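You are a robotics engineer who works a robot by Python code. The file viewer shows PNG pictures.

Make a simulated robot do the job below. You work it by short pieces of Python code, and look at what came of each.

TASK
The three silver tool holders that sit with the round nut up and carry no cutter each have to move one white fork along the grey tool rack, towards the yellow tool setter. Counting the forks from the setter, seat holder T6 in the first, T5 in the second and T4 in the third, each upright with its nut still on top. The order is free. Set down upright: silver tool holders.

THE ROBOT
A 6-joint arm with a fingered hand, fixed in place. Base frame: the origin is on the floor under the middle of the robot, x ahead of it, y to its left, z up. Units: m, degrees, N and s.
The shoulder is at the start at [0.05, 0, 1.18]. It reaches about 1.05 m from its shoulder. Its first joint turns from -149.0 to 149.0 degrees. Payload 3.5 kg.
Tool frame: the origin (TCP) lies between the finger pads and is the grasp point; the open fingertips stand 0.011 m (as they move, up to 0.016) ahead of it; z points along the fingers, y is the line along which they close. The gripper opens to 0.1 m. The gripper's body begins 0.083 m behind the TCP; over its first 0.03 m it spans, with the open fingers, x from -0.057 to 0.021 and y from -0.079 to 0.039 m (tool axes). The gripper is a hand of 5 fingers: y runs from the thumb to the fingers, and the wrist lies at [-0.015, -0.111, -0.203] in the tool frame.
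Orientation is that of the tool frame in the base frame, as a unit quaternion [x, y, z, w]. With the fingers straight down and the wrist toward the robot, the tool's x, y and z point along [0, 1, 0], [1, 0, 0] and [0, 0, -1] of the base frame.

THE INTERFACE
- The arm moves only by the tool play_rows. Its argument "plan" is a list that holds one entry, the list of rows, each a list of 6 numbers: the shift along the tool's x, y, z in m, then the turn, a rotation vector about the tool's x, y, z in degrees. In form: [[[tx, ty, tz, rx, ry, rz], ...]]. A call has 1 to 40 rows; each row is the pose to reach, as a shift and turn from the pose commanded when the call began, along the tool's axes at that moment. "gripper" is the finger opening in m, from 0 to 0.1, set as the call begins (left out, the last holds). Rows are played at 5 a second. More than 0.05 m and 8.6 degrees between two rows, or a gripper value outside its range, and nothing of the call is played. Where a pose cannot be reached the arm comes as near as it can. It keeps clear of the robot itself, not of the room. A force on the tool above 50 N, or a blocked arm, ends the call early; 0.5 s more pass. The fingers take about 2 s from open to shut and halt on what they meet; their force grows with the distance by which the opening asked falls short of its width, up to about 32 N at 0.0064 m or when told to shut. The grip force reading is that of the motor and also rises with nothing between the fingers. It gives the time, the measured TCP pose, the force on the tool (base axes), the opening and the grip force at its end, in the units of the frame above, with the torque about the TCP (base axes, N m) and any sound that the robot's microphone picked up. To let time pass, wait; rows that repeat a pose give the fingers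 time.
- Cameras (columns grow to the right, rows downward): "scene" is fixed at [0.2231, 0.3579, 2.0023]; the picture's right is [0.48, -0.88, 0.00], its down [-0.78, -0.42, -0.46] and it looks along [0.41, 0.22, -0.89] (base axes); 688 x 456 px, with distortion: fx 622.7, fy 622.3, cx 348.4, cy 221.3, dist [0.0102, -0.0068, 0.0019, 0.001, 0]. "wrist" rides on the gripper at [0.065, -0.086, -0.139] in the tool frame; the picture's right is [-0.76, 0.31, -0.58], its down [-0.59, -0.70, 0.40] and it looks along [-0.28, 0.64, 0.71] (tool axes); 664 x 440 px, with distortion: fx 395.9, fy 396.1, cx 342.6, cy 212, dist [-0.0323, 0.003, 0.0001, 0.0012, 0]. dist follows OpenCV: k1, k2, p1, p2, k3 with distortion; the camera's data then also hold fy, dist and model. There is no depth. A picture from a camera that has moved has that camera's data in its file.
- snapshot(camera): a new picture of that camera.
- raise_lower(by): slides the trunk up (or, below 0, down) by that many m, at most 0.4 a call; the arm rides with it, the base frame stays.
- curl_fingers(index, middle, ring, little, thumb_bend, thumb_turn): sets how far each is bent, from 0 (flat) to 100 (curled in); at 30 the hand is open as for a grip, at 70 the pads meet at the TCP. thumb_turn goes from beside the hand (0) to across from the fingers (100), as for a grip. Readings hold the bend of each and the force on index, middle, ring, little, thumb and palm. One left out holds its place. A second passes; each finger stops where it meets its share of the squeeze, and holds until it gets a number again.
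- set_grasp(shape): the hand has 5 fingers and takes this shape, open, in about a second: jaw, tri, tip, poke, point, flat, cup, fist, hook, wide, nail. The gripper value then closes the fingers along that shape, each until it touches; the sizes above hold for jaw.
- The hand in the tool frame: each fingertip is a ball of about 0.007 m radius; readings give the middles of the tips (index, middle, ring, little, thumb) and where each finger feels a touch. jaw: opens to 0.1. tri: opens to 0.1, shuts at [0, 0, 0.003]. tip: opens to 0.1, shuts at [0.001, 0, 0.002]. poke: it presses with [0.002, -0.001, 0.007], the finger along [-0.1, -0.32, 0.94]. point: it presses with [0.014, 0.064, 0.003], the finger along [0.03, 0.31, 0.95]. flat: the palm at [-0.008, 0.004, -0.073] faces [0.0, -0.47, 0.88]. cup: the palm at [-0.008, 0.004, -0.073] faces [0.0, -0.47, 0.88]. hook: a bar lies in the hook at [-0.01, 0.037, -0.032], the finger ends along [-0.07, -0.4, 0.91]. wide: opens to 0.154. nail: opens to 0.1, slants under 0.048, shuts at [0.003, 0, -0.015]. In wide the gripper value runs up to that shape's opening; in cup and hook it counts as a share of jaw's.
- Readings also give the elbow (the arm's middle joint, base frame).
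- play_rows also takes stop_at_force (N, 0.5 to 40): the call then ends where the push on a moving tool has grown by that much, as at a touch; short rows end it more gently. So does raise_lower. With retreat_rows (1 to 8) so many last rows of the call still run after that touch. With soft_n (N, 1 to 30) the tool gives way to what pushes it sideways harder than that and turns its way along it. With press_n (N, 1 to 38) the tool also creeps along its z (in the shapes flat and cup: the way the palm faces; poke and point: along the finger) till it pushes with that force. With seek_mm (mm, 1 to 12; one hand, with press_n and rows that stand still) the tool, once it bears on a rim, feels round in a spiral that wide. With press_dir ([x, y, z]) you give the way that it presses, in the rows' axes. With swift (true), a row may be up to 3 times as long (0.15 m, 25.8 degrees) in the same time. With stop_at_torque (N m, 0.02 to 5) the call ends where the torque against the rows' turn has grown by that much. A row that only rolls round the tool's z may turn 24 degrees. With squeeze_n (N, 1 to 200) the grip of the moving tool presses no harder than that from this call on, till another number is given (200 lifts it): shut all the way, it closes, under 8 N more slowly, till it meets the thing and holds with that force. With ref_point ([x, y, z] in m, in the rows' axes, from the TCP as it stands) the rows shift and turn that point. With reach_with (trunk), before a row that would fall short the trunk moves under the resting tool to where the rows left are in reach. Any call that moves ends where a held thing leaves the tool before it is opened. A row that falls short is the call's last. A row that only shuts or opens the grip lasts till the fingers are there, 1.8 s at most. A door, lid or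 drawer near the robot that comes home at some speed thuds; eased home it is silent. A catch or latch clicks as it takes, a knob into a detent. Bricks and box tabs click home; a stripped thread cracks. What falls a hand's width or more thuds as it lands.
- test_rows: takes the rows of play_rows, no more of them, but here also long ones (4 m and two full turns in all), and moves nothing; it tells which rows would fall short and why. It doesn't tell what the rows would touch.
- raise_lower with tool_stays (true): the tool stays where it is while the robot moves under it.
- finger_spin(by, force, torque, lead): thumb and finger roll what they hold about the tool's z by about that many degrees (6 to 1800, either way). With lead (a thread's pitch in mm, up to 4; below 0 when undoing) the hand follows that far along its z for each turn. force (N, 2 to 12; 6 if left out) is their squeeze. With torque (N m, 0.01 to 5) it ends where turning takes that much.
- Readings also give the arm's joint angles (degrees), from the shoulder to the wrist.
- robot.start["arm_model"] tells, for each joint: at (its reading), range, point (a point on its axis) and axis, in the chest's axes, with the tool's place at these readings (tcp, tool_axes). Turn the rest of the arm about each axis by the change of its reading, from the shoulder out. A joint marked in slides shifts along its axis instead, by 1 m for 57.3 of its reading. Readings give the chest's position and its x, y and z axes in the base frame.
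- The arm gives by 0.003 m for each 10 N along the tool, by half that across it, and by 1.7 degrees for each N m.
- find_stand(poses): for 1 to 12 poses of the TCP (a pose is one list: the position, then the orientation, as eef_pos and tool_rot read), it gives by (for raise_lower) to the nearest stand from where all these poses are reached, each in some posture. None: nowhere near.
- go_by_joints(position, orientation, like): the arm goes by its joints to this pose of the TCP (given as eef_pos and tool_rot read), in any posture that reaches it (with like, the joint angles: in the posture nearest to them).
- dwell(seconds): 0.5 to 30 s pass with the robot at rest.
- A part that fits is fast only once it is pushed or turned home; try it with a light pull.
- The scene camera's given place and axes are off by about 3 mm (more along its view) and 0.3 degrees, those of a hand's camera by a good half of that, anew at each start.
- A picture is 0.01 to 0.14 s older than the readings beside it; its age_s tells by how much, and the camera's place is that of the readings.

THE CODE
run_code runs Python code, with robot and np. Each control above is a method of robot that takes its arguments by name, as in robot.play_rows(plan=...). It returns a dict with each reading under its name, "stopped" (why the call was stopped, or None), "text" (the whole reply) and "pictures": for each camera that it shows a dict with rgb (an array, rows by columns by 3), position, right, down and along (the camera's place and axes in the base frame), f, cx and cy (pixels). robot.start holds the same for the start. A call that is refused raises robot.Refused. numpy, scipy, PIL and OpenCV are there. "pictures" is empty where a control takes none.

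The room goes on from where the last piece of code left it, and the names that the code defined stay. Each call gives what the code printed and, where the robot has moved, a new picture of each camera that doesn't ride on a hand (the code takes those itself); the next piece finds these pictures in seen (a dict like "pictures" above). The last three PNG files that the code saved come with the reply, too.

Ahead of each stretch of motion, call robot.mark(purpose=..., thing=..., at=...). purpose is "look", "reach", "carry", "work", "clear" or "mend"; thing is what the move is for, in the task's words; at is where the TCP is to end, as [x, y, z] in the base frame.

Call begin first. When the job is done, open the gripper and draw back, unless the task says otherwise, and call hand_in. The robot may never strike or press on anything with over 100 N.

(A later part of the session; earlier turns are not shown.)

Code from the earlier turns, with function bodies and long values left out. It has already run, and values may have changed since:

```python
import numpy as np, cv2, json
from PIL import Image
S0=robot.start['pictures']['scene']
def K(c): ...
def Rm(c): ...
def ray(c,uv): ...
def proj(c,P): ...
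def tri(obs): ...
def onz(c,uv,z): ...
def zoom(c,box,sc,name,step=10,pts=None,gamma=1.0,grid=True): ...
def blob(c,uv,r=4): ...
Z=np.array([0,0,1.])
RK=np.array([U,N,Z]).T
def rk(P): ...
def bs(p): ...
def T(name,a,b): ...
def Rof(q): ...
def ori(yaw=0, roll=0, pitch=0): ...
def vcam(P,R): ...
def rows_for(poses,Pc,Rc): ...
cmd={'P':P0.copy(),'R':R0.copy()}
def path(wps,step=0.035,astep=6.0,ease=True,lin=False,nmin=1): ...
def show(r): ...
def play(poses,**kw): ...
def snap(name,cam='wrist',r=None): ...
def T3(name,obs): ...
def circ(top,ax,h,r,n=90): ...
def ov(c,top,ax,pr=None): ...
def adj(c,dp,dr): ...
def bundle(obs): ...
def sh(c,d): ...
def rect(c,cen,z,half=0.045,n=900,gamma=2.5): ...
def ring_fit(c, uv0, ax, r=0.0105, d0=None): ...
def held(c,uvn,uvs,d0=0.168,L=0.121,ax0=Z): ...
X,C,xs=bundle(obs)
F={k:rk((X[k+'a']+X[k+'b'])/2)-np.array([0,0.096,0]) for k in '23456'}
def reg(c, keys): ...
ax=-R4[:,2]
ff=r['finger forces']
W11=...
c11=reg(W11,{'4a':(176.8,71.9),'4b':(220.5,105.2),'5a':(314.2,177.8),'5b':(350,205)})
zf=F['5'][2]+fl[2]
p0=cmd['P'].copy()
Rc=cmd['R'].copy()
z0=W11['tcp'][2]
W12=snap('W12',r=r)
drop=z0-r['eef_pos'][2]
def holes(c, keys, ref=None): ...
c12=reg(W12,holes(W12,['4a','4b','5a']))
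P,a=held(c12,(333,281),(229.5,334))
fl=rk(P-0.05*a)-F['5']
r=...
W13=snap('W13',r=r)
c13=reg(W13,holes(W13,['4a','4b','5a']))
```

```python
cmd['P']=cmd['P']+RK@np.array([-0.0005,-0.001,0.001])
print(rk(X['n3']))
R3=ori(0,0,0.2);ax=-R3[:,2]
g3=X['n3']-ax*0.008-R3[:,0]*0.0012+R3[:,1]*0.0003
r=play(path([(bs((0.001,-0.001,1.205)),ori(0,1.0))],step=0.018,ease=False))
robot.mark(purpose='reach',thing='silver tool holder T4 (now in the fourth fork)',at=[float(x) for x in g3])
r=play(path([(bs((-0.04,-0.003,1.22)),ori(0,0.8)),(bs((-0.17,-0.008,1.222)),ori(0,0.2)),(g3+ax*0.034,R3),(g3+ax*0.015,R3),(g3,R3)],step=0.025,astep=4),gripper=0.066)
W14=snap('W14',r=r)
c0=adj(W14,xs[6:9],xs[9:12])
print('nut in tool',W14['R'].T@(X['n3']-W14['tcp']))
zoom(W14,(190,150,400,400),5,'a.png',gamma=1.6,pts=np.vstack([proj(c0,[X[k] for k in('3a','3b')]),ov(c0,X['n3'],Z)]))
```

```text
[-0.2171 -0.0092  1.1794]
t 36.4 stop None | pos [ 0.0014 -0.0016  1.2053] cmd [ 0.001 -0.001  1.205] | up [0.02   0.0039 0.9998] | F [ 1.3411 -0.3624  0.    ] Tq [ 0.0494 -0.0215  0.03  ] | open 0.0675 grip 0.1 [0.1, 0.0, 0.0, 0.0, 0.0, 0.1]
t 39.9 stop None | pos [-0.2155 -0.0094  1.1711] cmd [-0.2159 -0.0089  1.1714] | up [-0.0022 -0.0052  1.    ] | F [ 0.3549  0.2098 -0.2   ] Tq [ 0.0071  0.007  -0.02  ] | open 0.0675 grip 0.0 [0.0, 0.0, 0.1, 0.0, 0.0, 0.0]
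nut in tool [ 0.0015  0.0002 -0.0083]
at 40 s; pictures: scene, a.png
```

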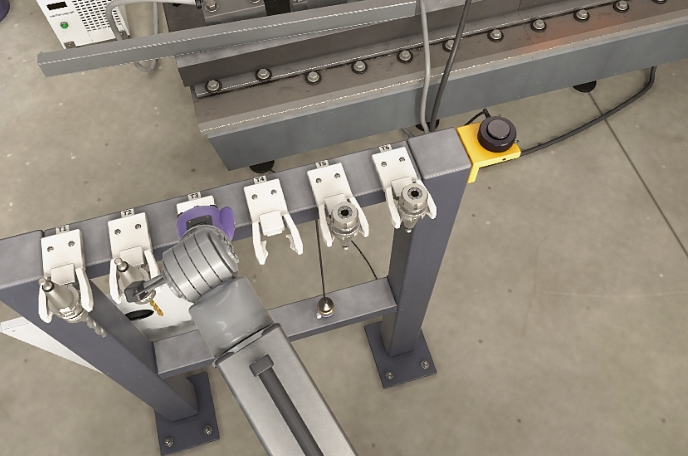

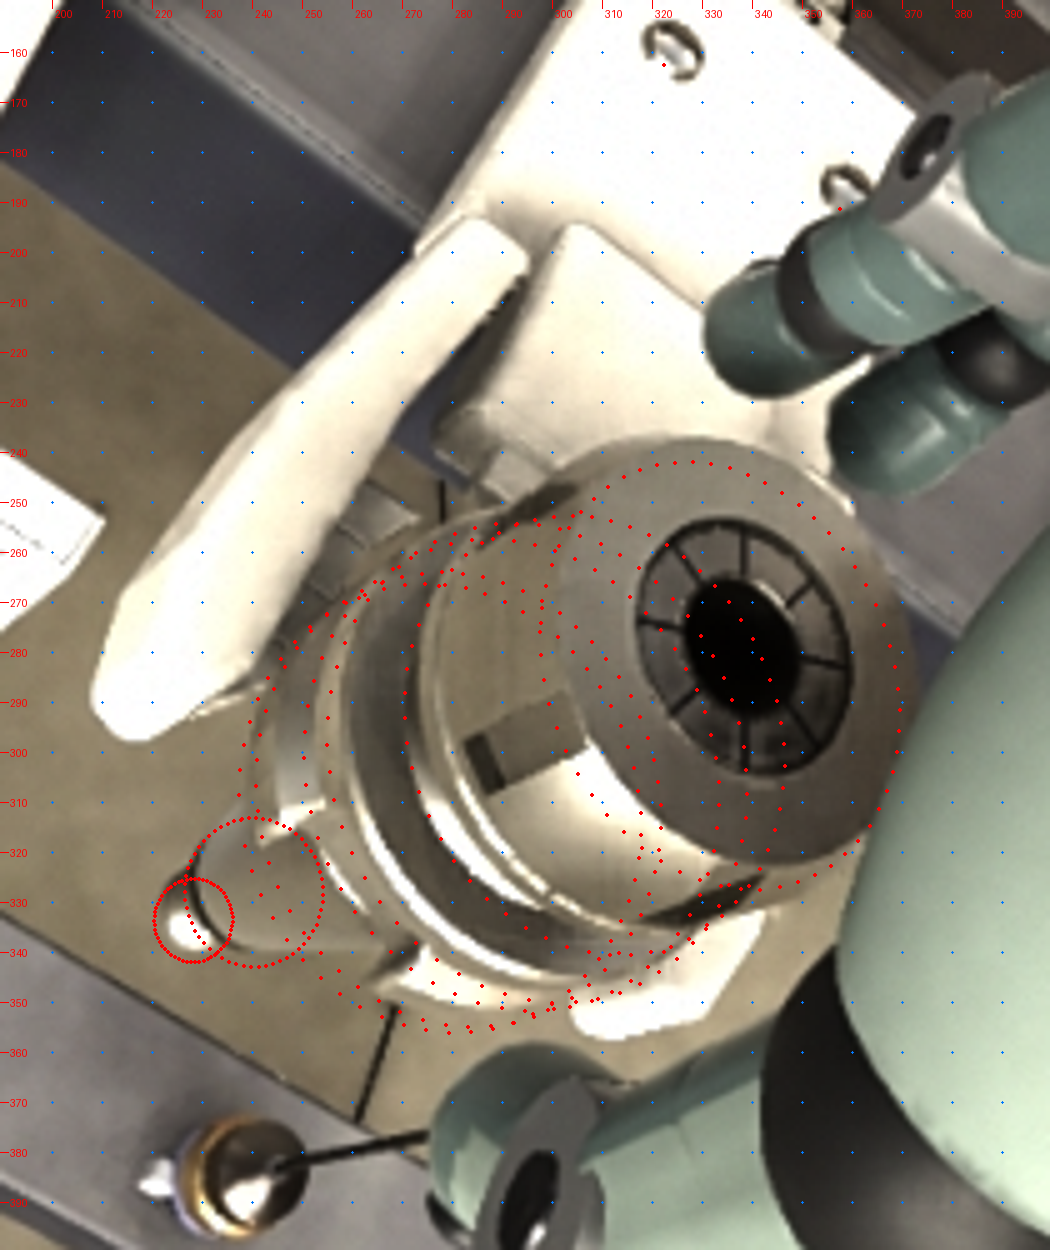

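```python
r=play([(cmd['P'],cmd['R'])],gripper=0.0,squeeze_n=20)
print(r['touch'])
ff=r['finger forces']
if 0.024<r['opening']<0.04 and min(ff[0],ff[1],ff[4])>4:
    robot.mark(purpose='carry',thing='silver tool holder T4 to the third fork',at=[float(x) for x in bs((-0.106,0.0,1.171))])
    u3,n3_=rk(cmd['P'])[:2];u4=F['4'][0]+0.0008;n4_=-0.0003;Rr=ori(0,0,0.3)
    wps=[(bs((u3,n3_,1.20)),R3),(bs((u3+0.001,n3_,1.238)),R3),(bs((u3+0.010,n3_+0.001,1.264)),Rr),(bs(((u3+u4)/2,-0.005,1.274)),Rr),(bs((u4-0.009,n4_-0.0005,1.264)),Rr),(bs((u4,n4_,1.238)),Rr),(bs((u4,n4_,1.21)),Rr),(bs((u4,n4_,1.183)),Rr)]
    r=play(path(wps,step=0.017,astep=3))
    print(r['touch'])
    W15=snap('W15',r=r)
    hh=holes(W15,['3a','3b','4a']);print(hh)
    c15=reg(W15,hh)
    zoom(W15,(190,150,400,380),6,'a.png',gamma=1.6,pts=proj(c15,[X[k] for k in('4a','4b')]))
```

```text
t 42.3 stop None | pos [-0.2149 -0.0093  1.1708] cmd [-0.2159 -0.0089  1.1714] | up [-0.0022 -0.0052  1.    ] | F [ 1.0676  1.0537 -0.6   ] Tq [-0.0073 -0.0353  0.02  ] | open 0.0332 grip 14.3 [6.6, 7.0, 0.0, 0.0, 13.1, 0.0]
[[0.0089, 0.0181, 0.0039], [-0.0062, 0.0147, 0.0042], None, None, [0.0013, -0.0237, 0.0033]]
t 46.7 stop None | pos [-0.106   0.0002  1.1816] cmd [-0.1061 -0.0003  1.183 ] | up [-0.0022 -0.0052  1.    ] | F [-0.8494 -0.1358 -5.3   ] Tq [-0.0003 -0.0424 -0.02  ] | open 0.0288 grip 19.6 [9.5, 8.1, 0.0, 0.1, 17.2, 0.0]
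[[0.0081, 0.0176, 0.0038], [-0.0074, 0.0145, 0.0032], None, None, [0.0005, -0.0233, 0.0028]]
{'3a': (169.727868852459, 64.90273224043716), '3b': (213.4624060150376, 99.77944862155388), '4a': (310.81619937694705, 177.71028037383178)}
at 47 s; pictures: scene, a.png
```

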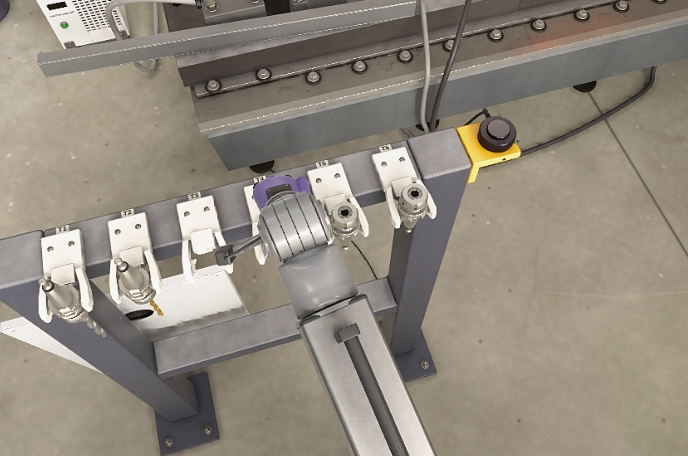

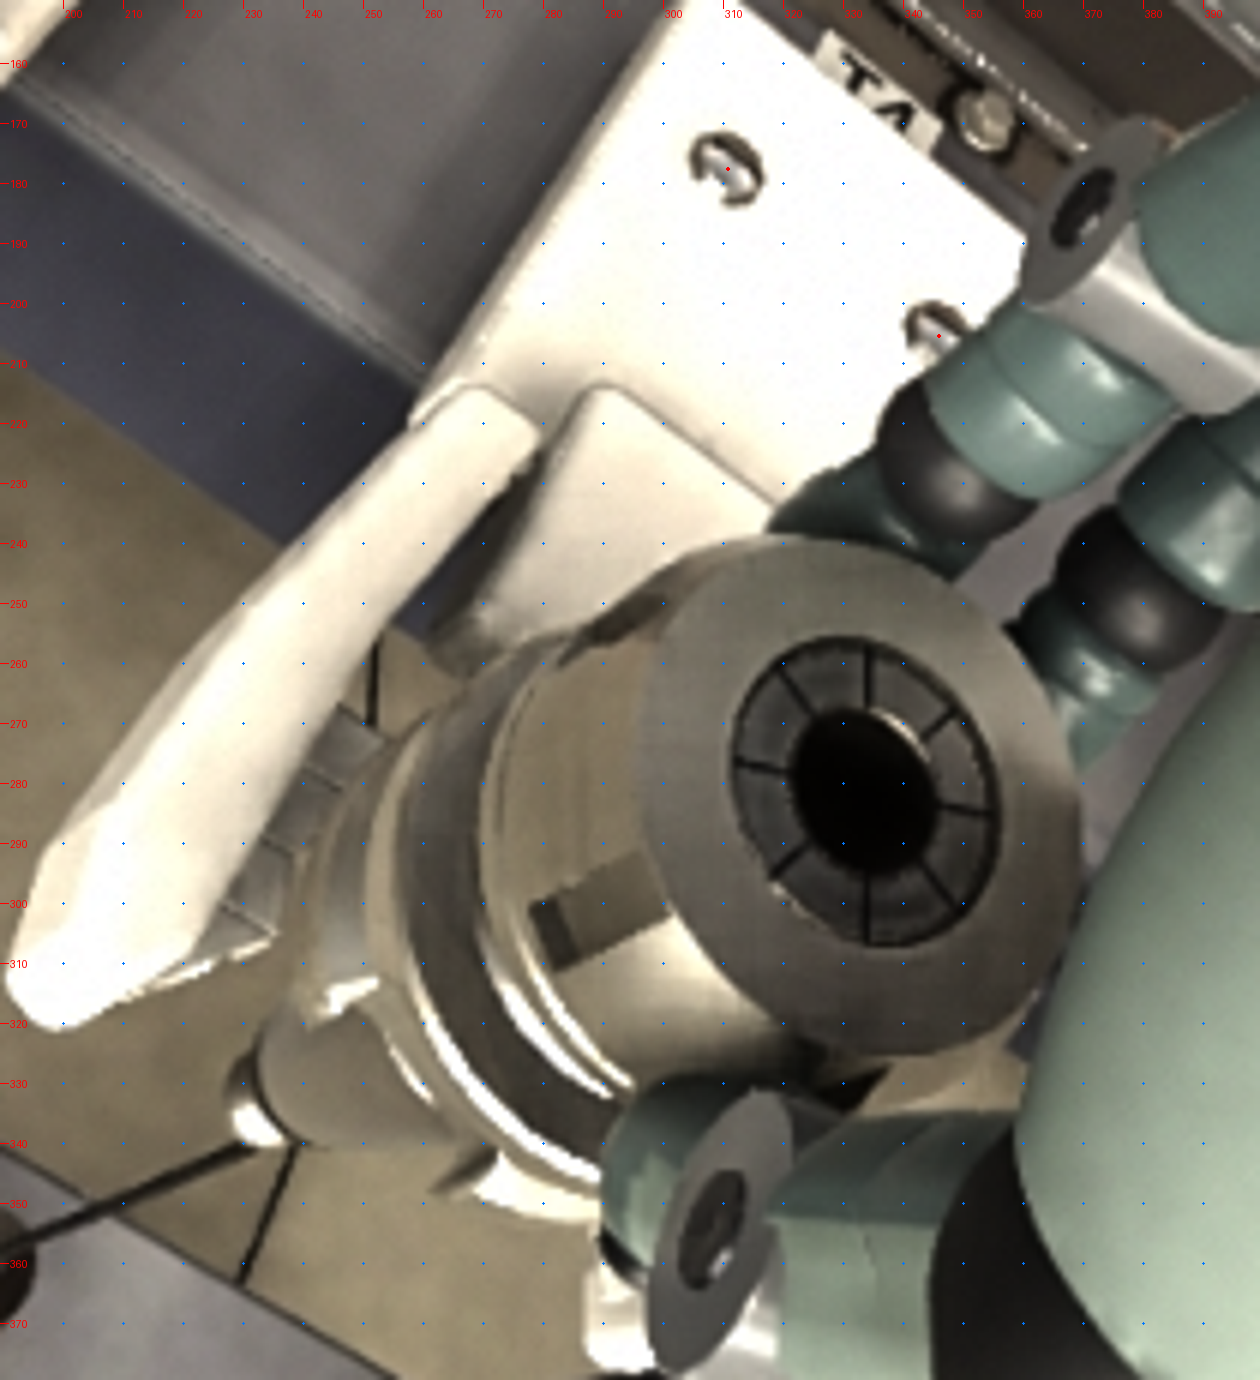

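```python
P,a=held(c15,(333.7,281.5),(234,332.3));fl=rk(P-0.05*a)-F['4'];print(rk(P),a@RK,'flange',fl)
zf=F['4'][2]+fl[2]
Image.fromarray(np.hstack([rect(c15,F['4'],1.135,n=700,gamma=1.5),rect(c15,F['4'],zf,n=700,gamma=1.5)])).save('a.png')
zoom(W15,(200,220,400,380),6,'c.png',gamma=1.3,pts=ov(c15,P,a),grid=False)
```

```text
[-0.1081 -0.0016  1.1905] [-0.0332 -0.0211  0.9992] flange [ 0.0004 -0.0011  0.0141]
at 47 s; pictures: a.png, c.png
```

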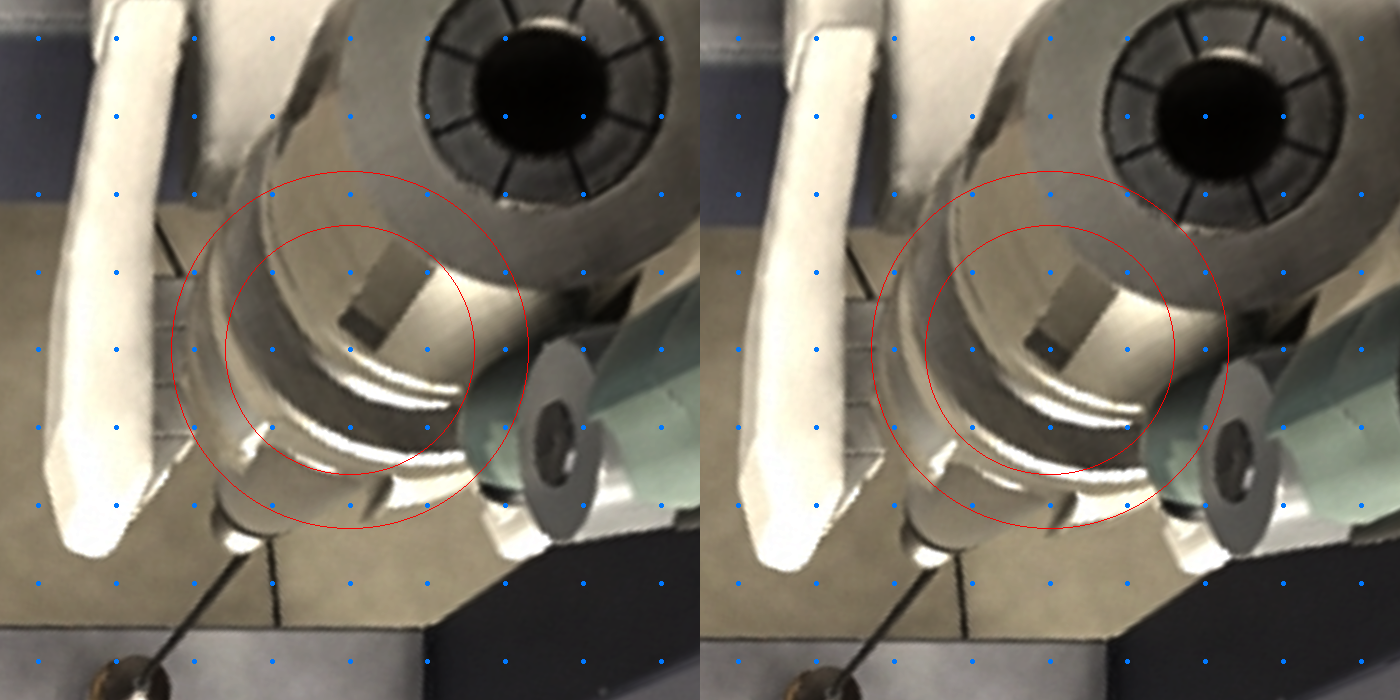

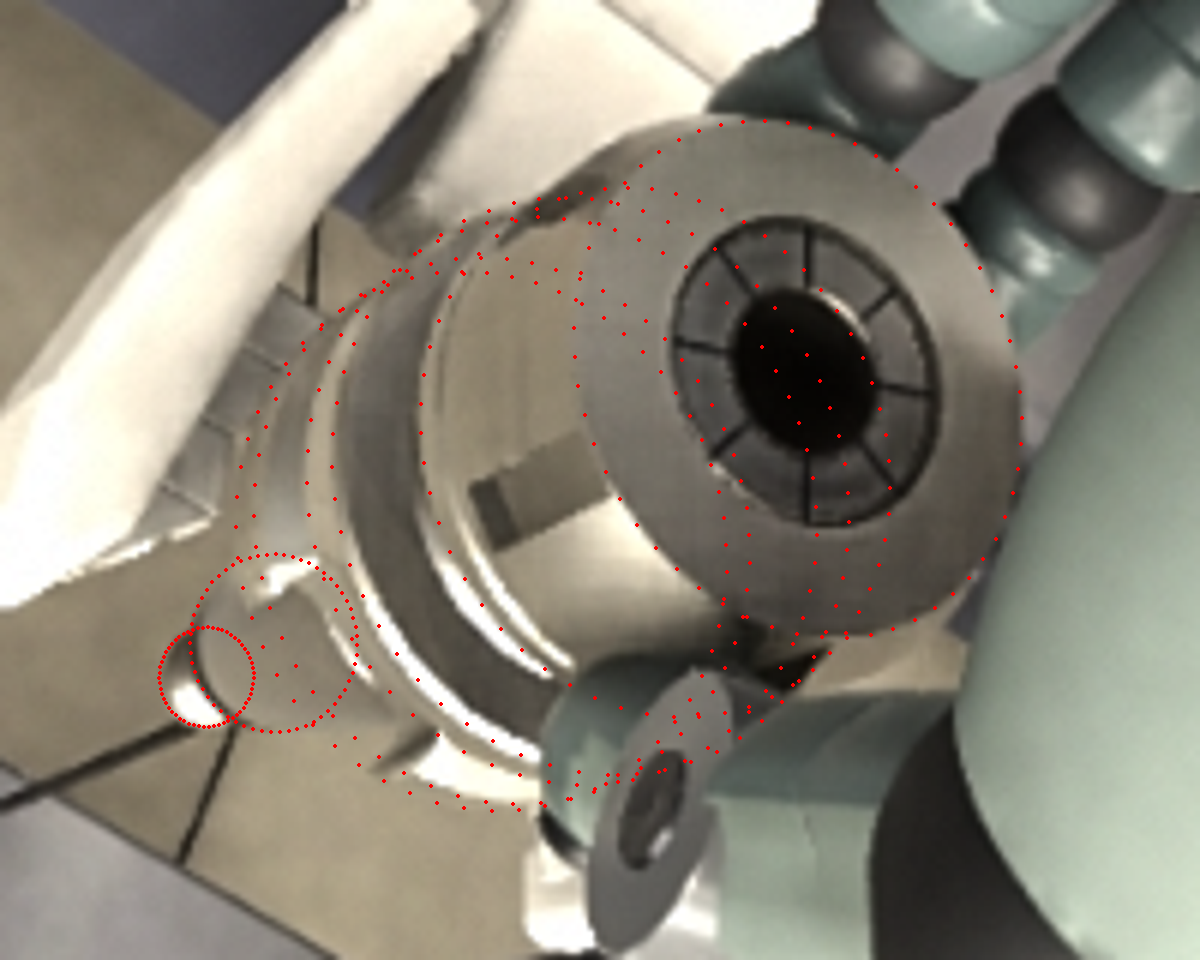

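```python
p0=cmd['P'].copy();Rc=ori(0,1.8,-0.7);z0=W15['tcp'][2]
r=play([(p0+RK@np.array([0.0005,0.0012,-d]),Rc) for d in(0.001,0.004,0.007,0.0095,0.0115,0.013,0.0143)],stop_at_force=5)
W16=snap('W16',r=r)
drop=z0-r['eef_pos'][2];print('drop',drop)
c16=reg(W16,holes(W16,['3a','3b','4a']))
P,a=held(c16,(334,281.5),(234,332.3));fl=rk(P-0.05*a)-F['4'];print(rk(P),a@RK,'flange',fl)
if fl[2]<0.0042 and drop>0.009:
    robot.mark(purpose='clear',thing='silver tool holder T4',at=[float(x) for x in bs((-0.106,-0.13,1.27))])
    r=play([(cmd['P']-Z*0.0004,cmd['R'])],gripper=0.07)
W17=snap('W17',r=r)
c17=reg(W17,holes(W17,['3a','3b','4a']))
zoom(W17,(190,150,400,380),6,'a.png',gamma=1.6,pts=np.vstack([ov(c17,bs(F['4']+[0,0,0.0522]),Z)]))
```

```text
t 48.7 stop stopped in row 7: the force on the tool changed by as much as was asked; the commanded pose now lies on the row's line, as far along as the tool got | pos [-0.1046  0.0012  1.1709] cmd [-0.1046  0.0012  1.1709] | up [0.0315 0.0129 0.9994] | F [ 0.2819 -0.1433 -4.3   ] Tq [0.0001 0.0141 0.02  ] | open 0.0288 grip 19.7 [9.5, 12.2, 0.0, 0.0, 18.1, 0.0]
drop 0.010699999999999932
[-0.107   0.0001  1.1792] [-0.0004 -0.0046  1.    ] flange [-0.0001 -0.0002  0.0027]
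t 50.5 stop None | pos [-0.1056  0.001   1.1707] cmd [-0.1046  0.0012  1.1705] | up [0.0322 0.0111 0.9994] | F [-0.6331  0.4992  0.7   ] Tq [ 0.007  -0.0071  0.    ] | open 0.0705 grip 0.1 [0.0, 0.1, 0.0, 0.0, 0.1, 0.1]
at 51 s; pictures: scene, a.png
```

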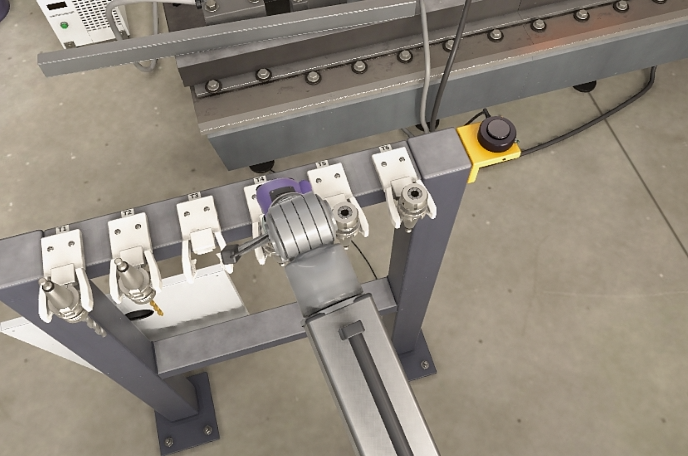

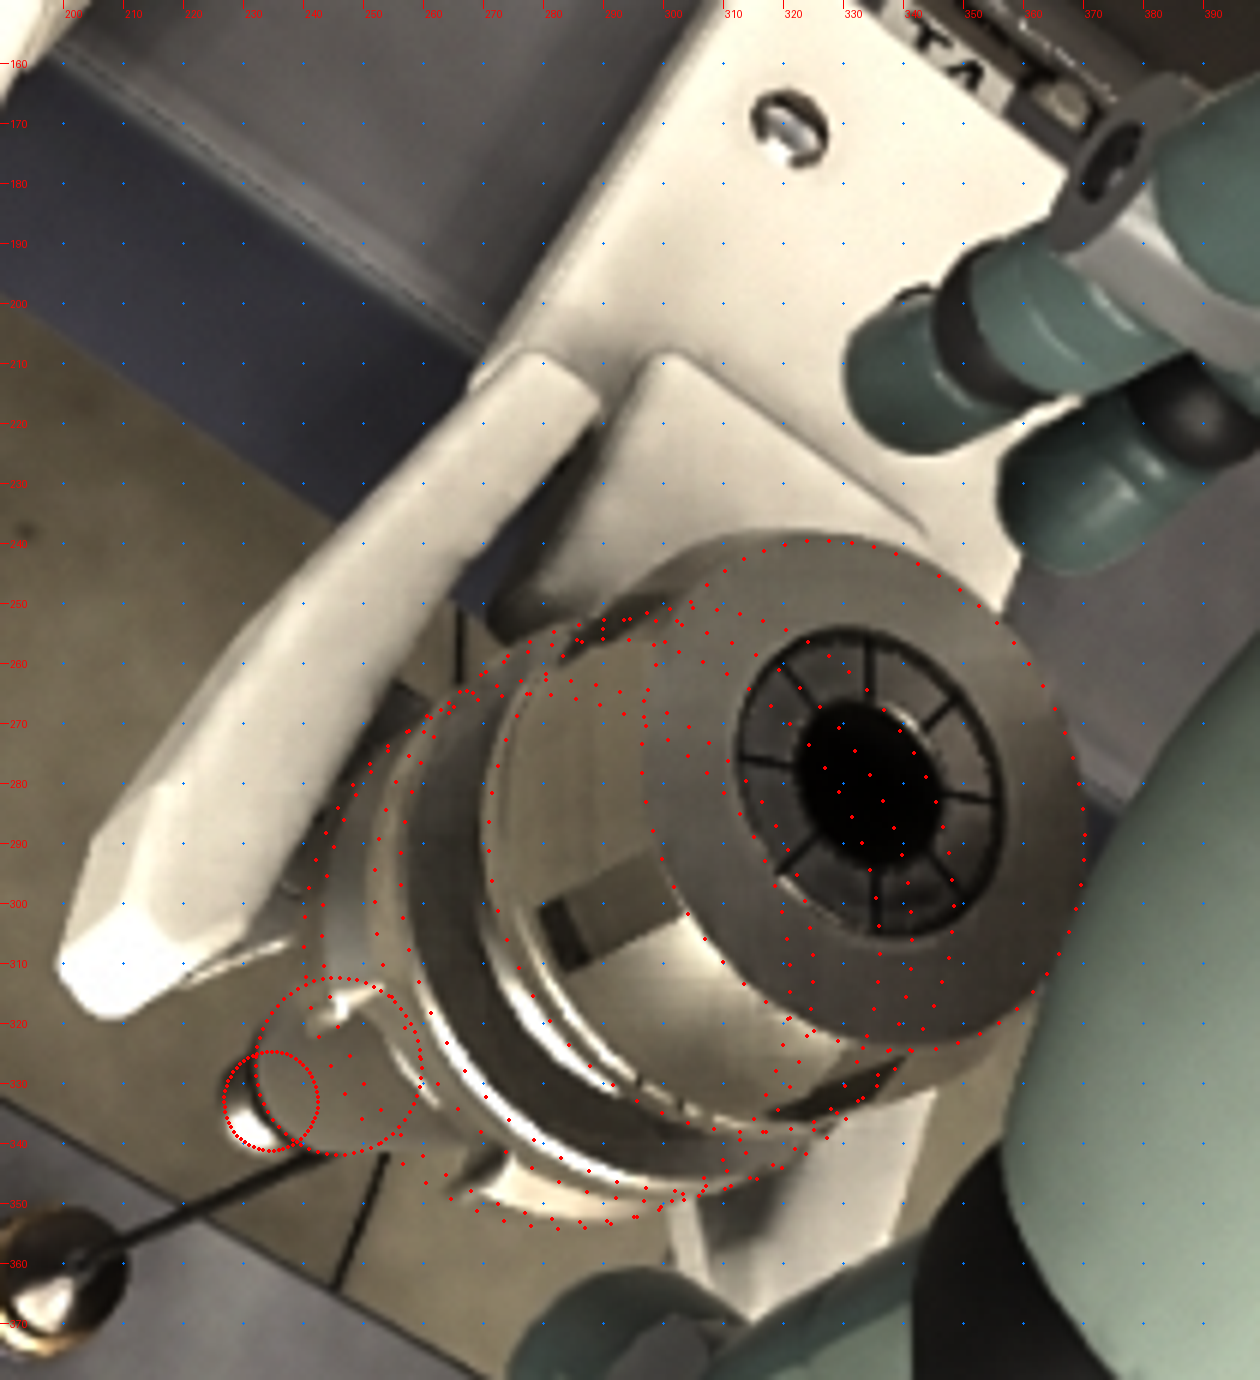

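```python
robot.mark(purpose='clear',thing='silver tool holder T4',at=[float(x) for x in bs((-0.106,-0.18,1.27))])
r=play(path([(bs((-0.105,0.001,1.21)),ori(0,1.5,-0.5)),(bs((-0.105,-0.035,1.245)),ori(0,1)),(bs((-0.106,-0.18,1.27)),ori(0,0))],step=0.028),gripper=0.1)
W18=snap('W18',r=r);S1=snap('S1',cam='scene')
cs=adj(S1,xs[0:3],xs[3:6])
pts=np.vstack([ov(cs,bs(F[k]+[0,0,0.0522]),Z,[(0,0.0183),(-0.121,0.0052)]) for k in '456'])
zoom(S1,(230,135,460,285),6,'a.png',gamma=1.5,grid=False,pts=pts)
zoom(W18,(0,0,664,440),2,'b.png',grid=False,gamma=1.3)
d=np.abs(cv2.GaussianBlur(S1['rgb'].astype(np.float32),(0,0),1)-cv2.GaussianBlur(S0['rgb'].astype(np.float32),(0,0),1)).mean(2)
Image.fromarray(np.clip(d*4,0,255).astype(np.uint8)).resize((1376,912)).save('c.png')
```

```text
t 53.2 stop None | pos [-0.1084 -0.181   1.2703] cmd [-0.106 -0.18   1.27 ] | up [ 0.0026 -0.0011  1.    ] | F [-0.0749 -0.6359  0.2   ] Tq [ 0.0072  0.0212 -0.02  ] | open 0.0998 grip 0.2 [0.0, 0.0, 0.0, 0.0, 0.0, 0.0]
at 53 s; pictures: scene, a.png, b.png, c.png
```

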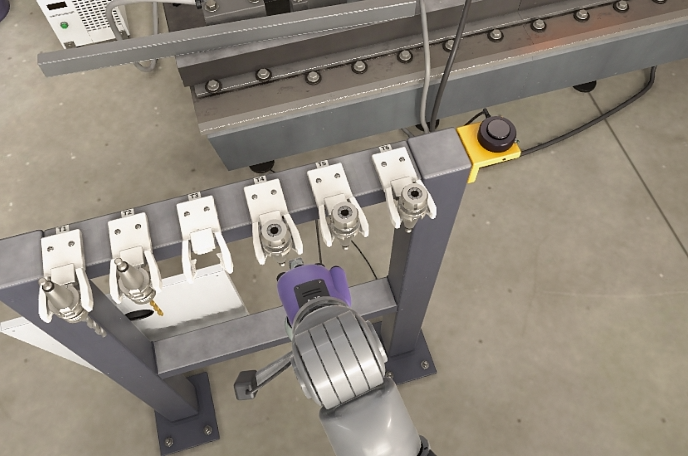

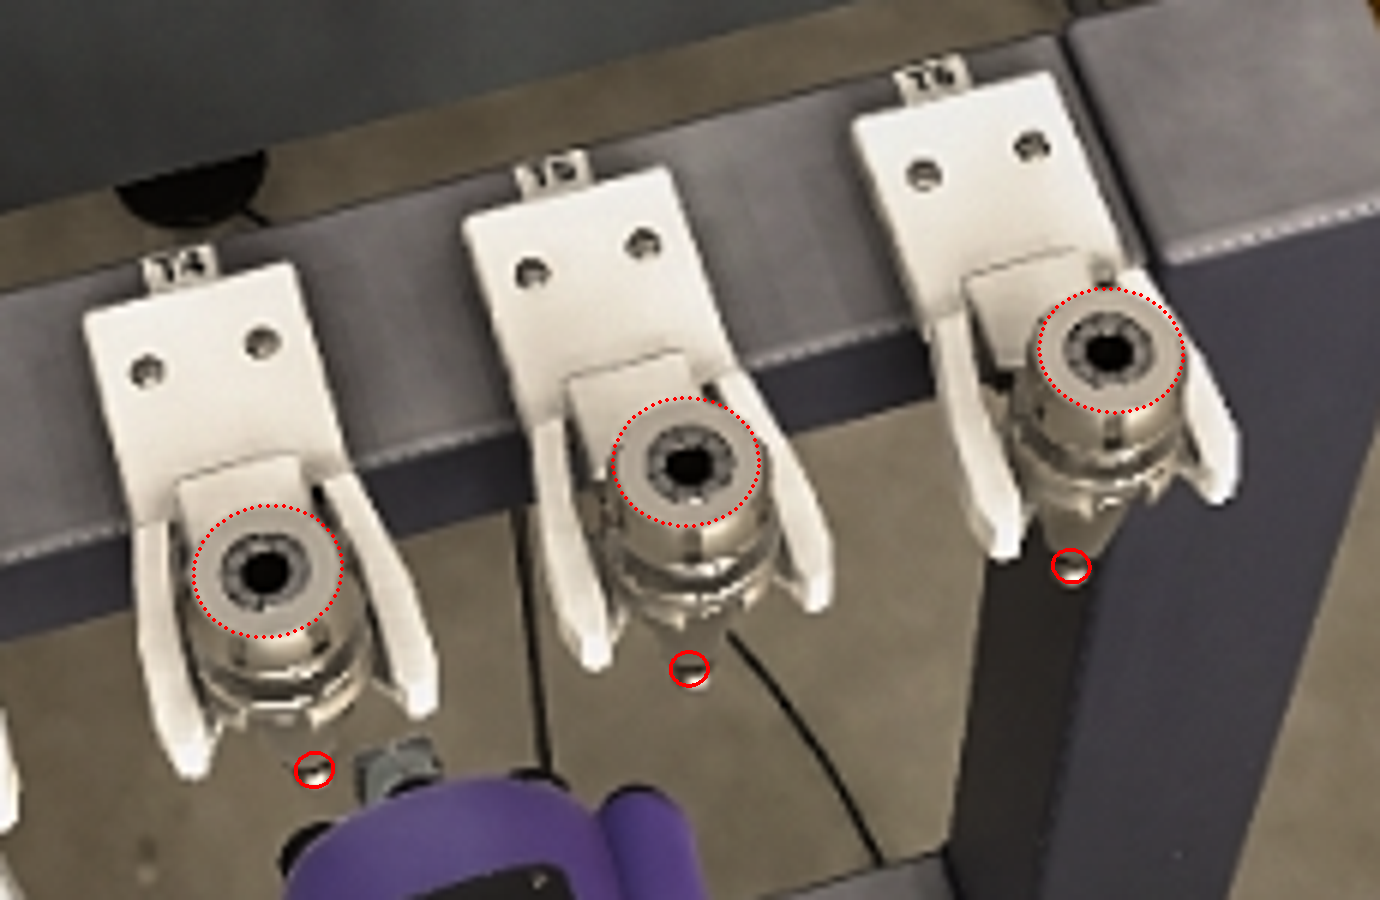

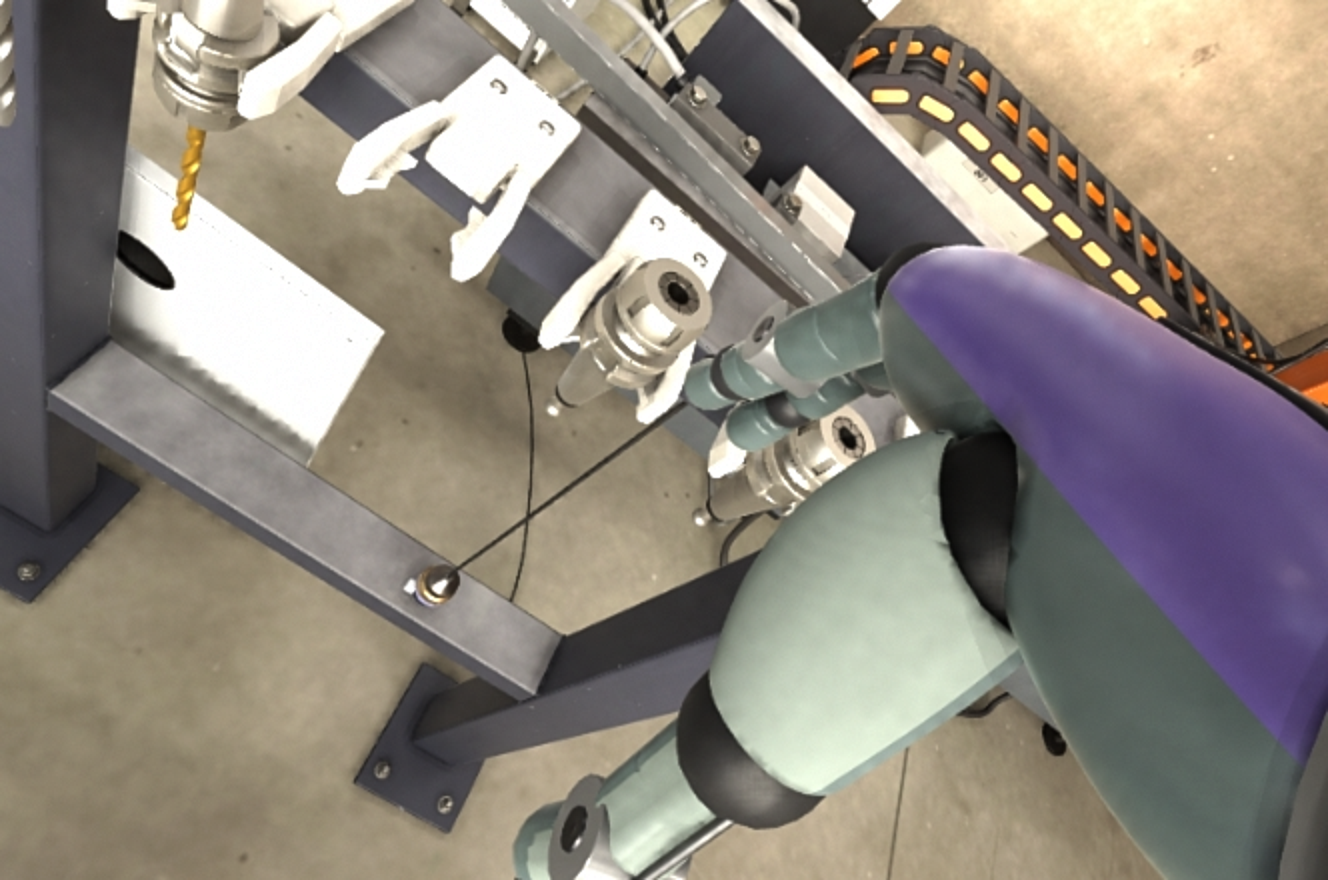

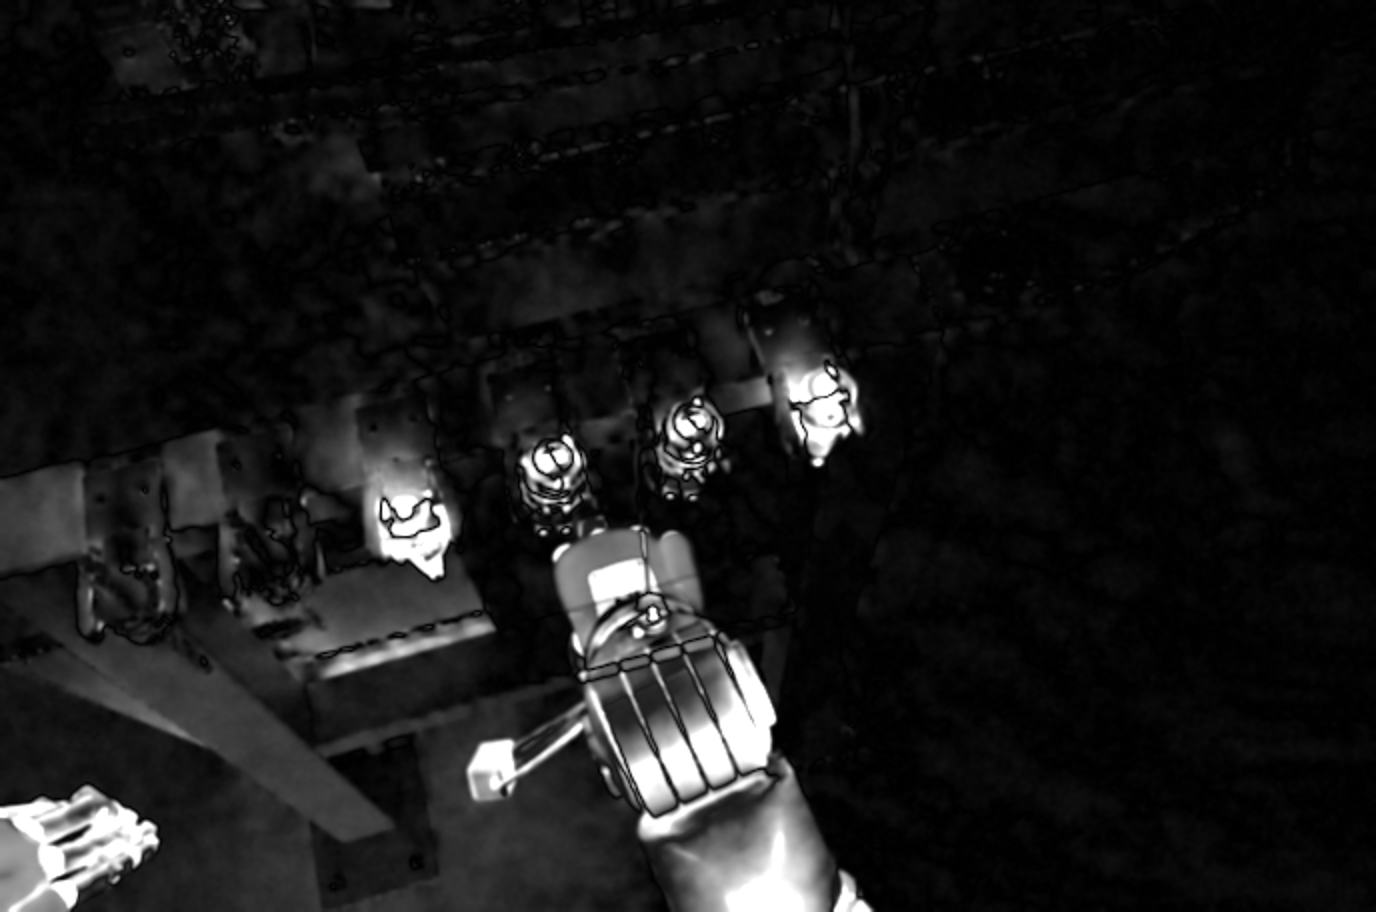

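Request:
hand_in()

```text
Handed in.
```

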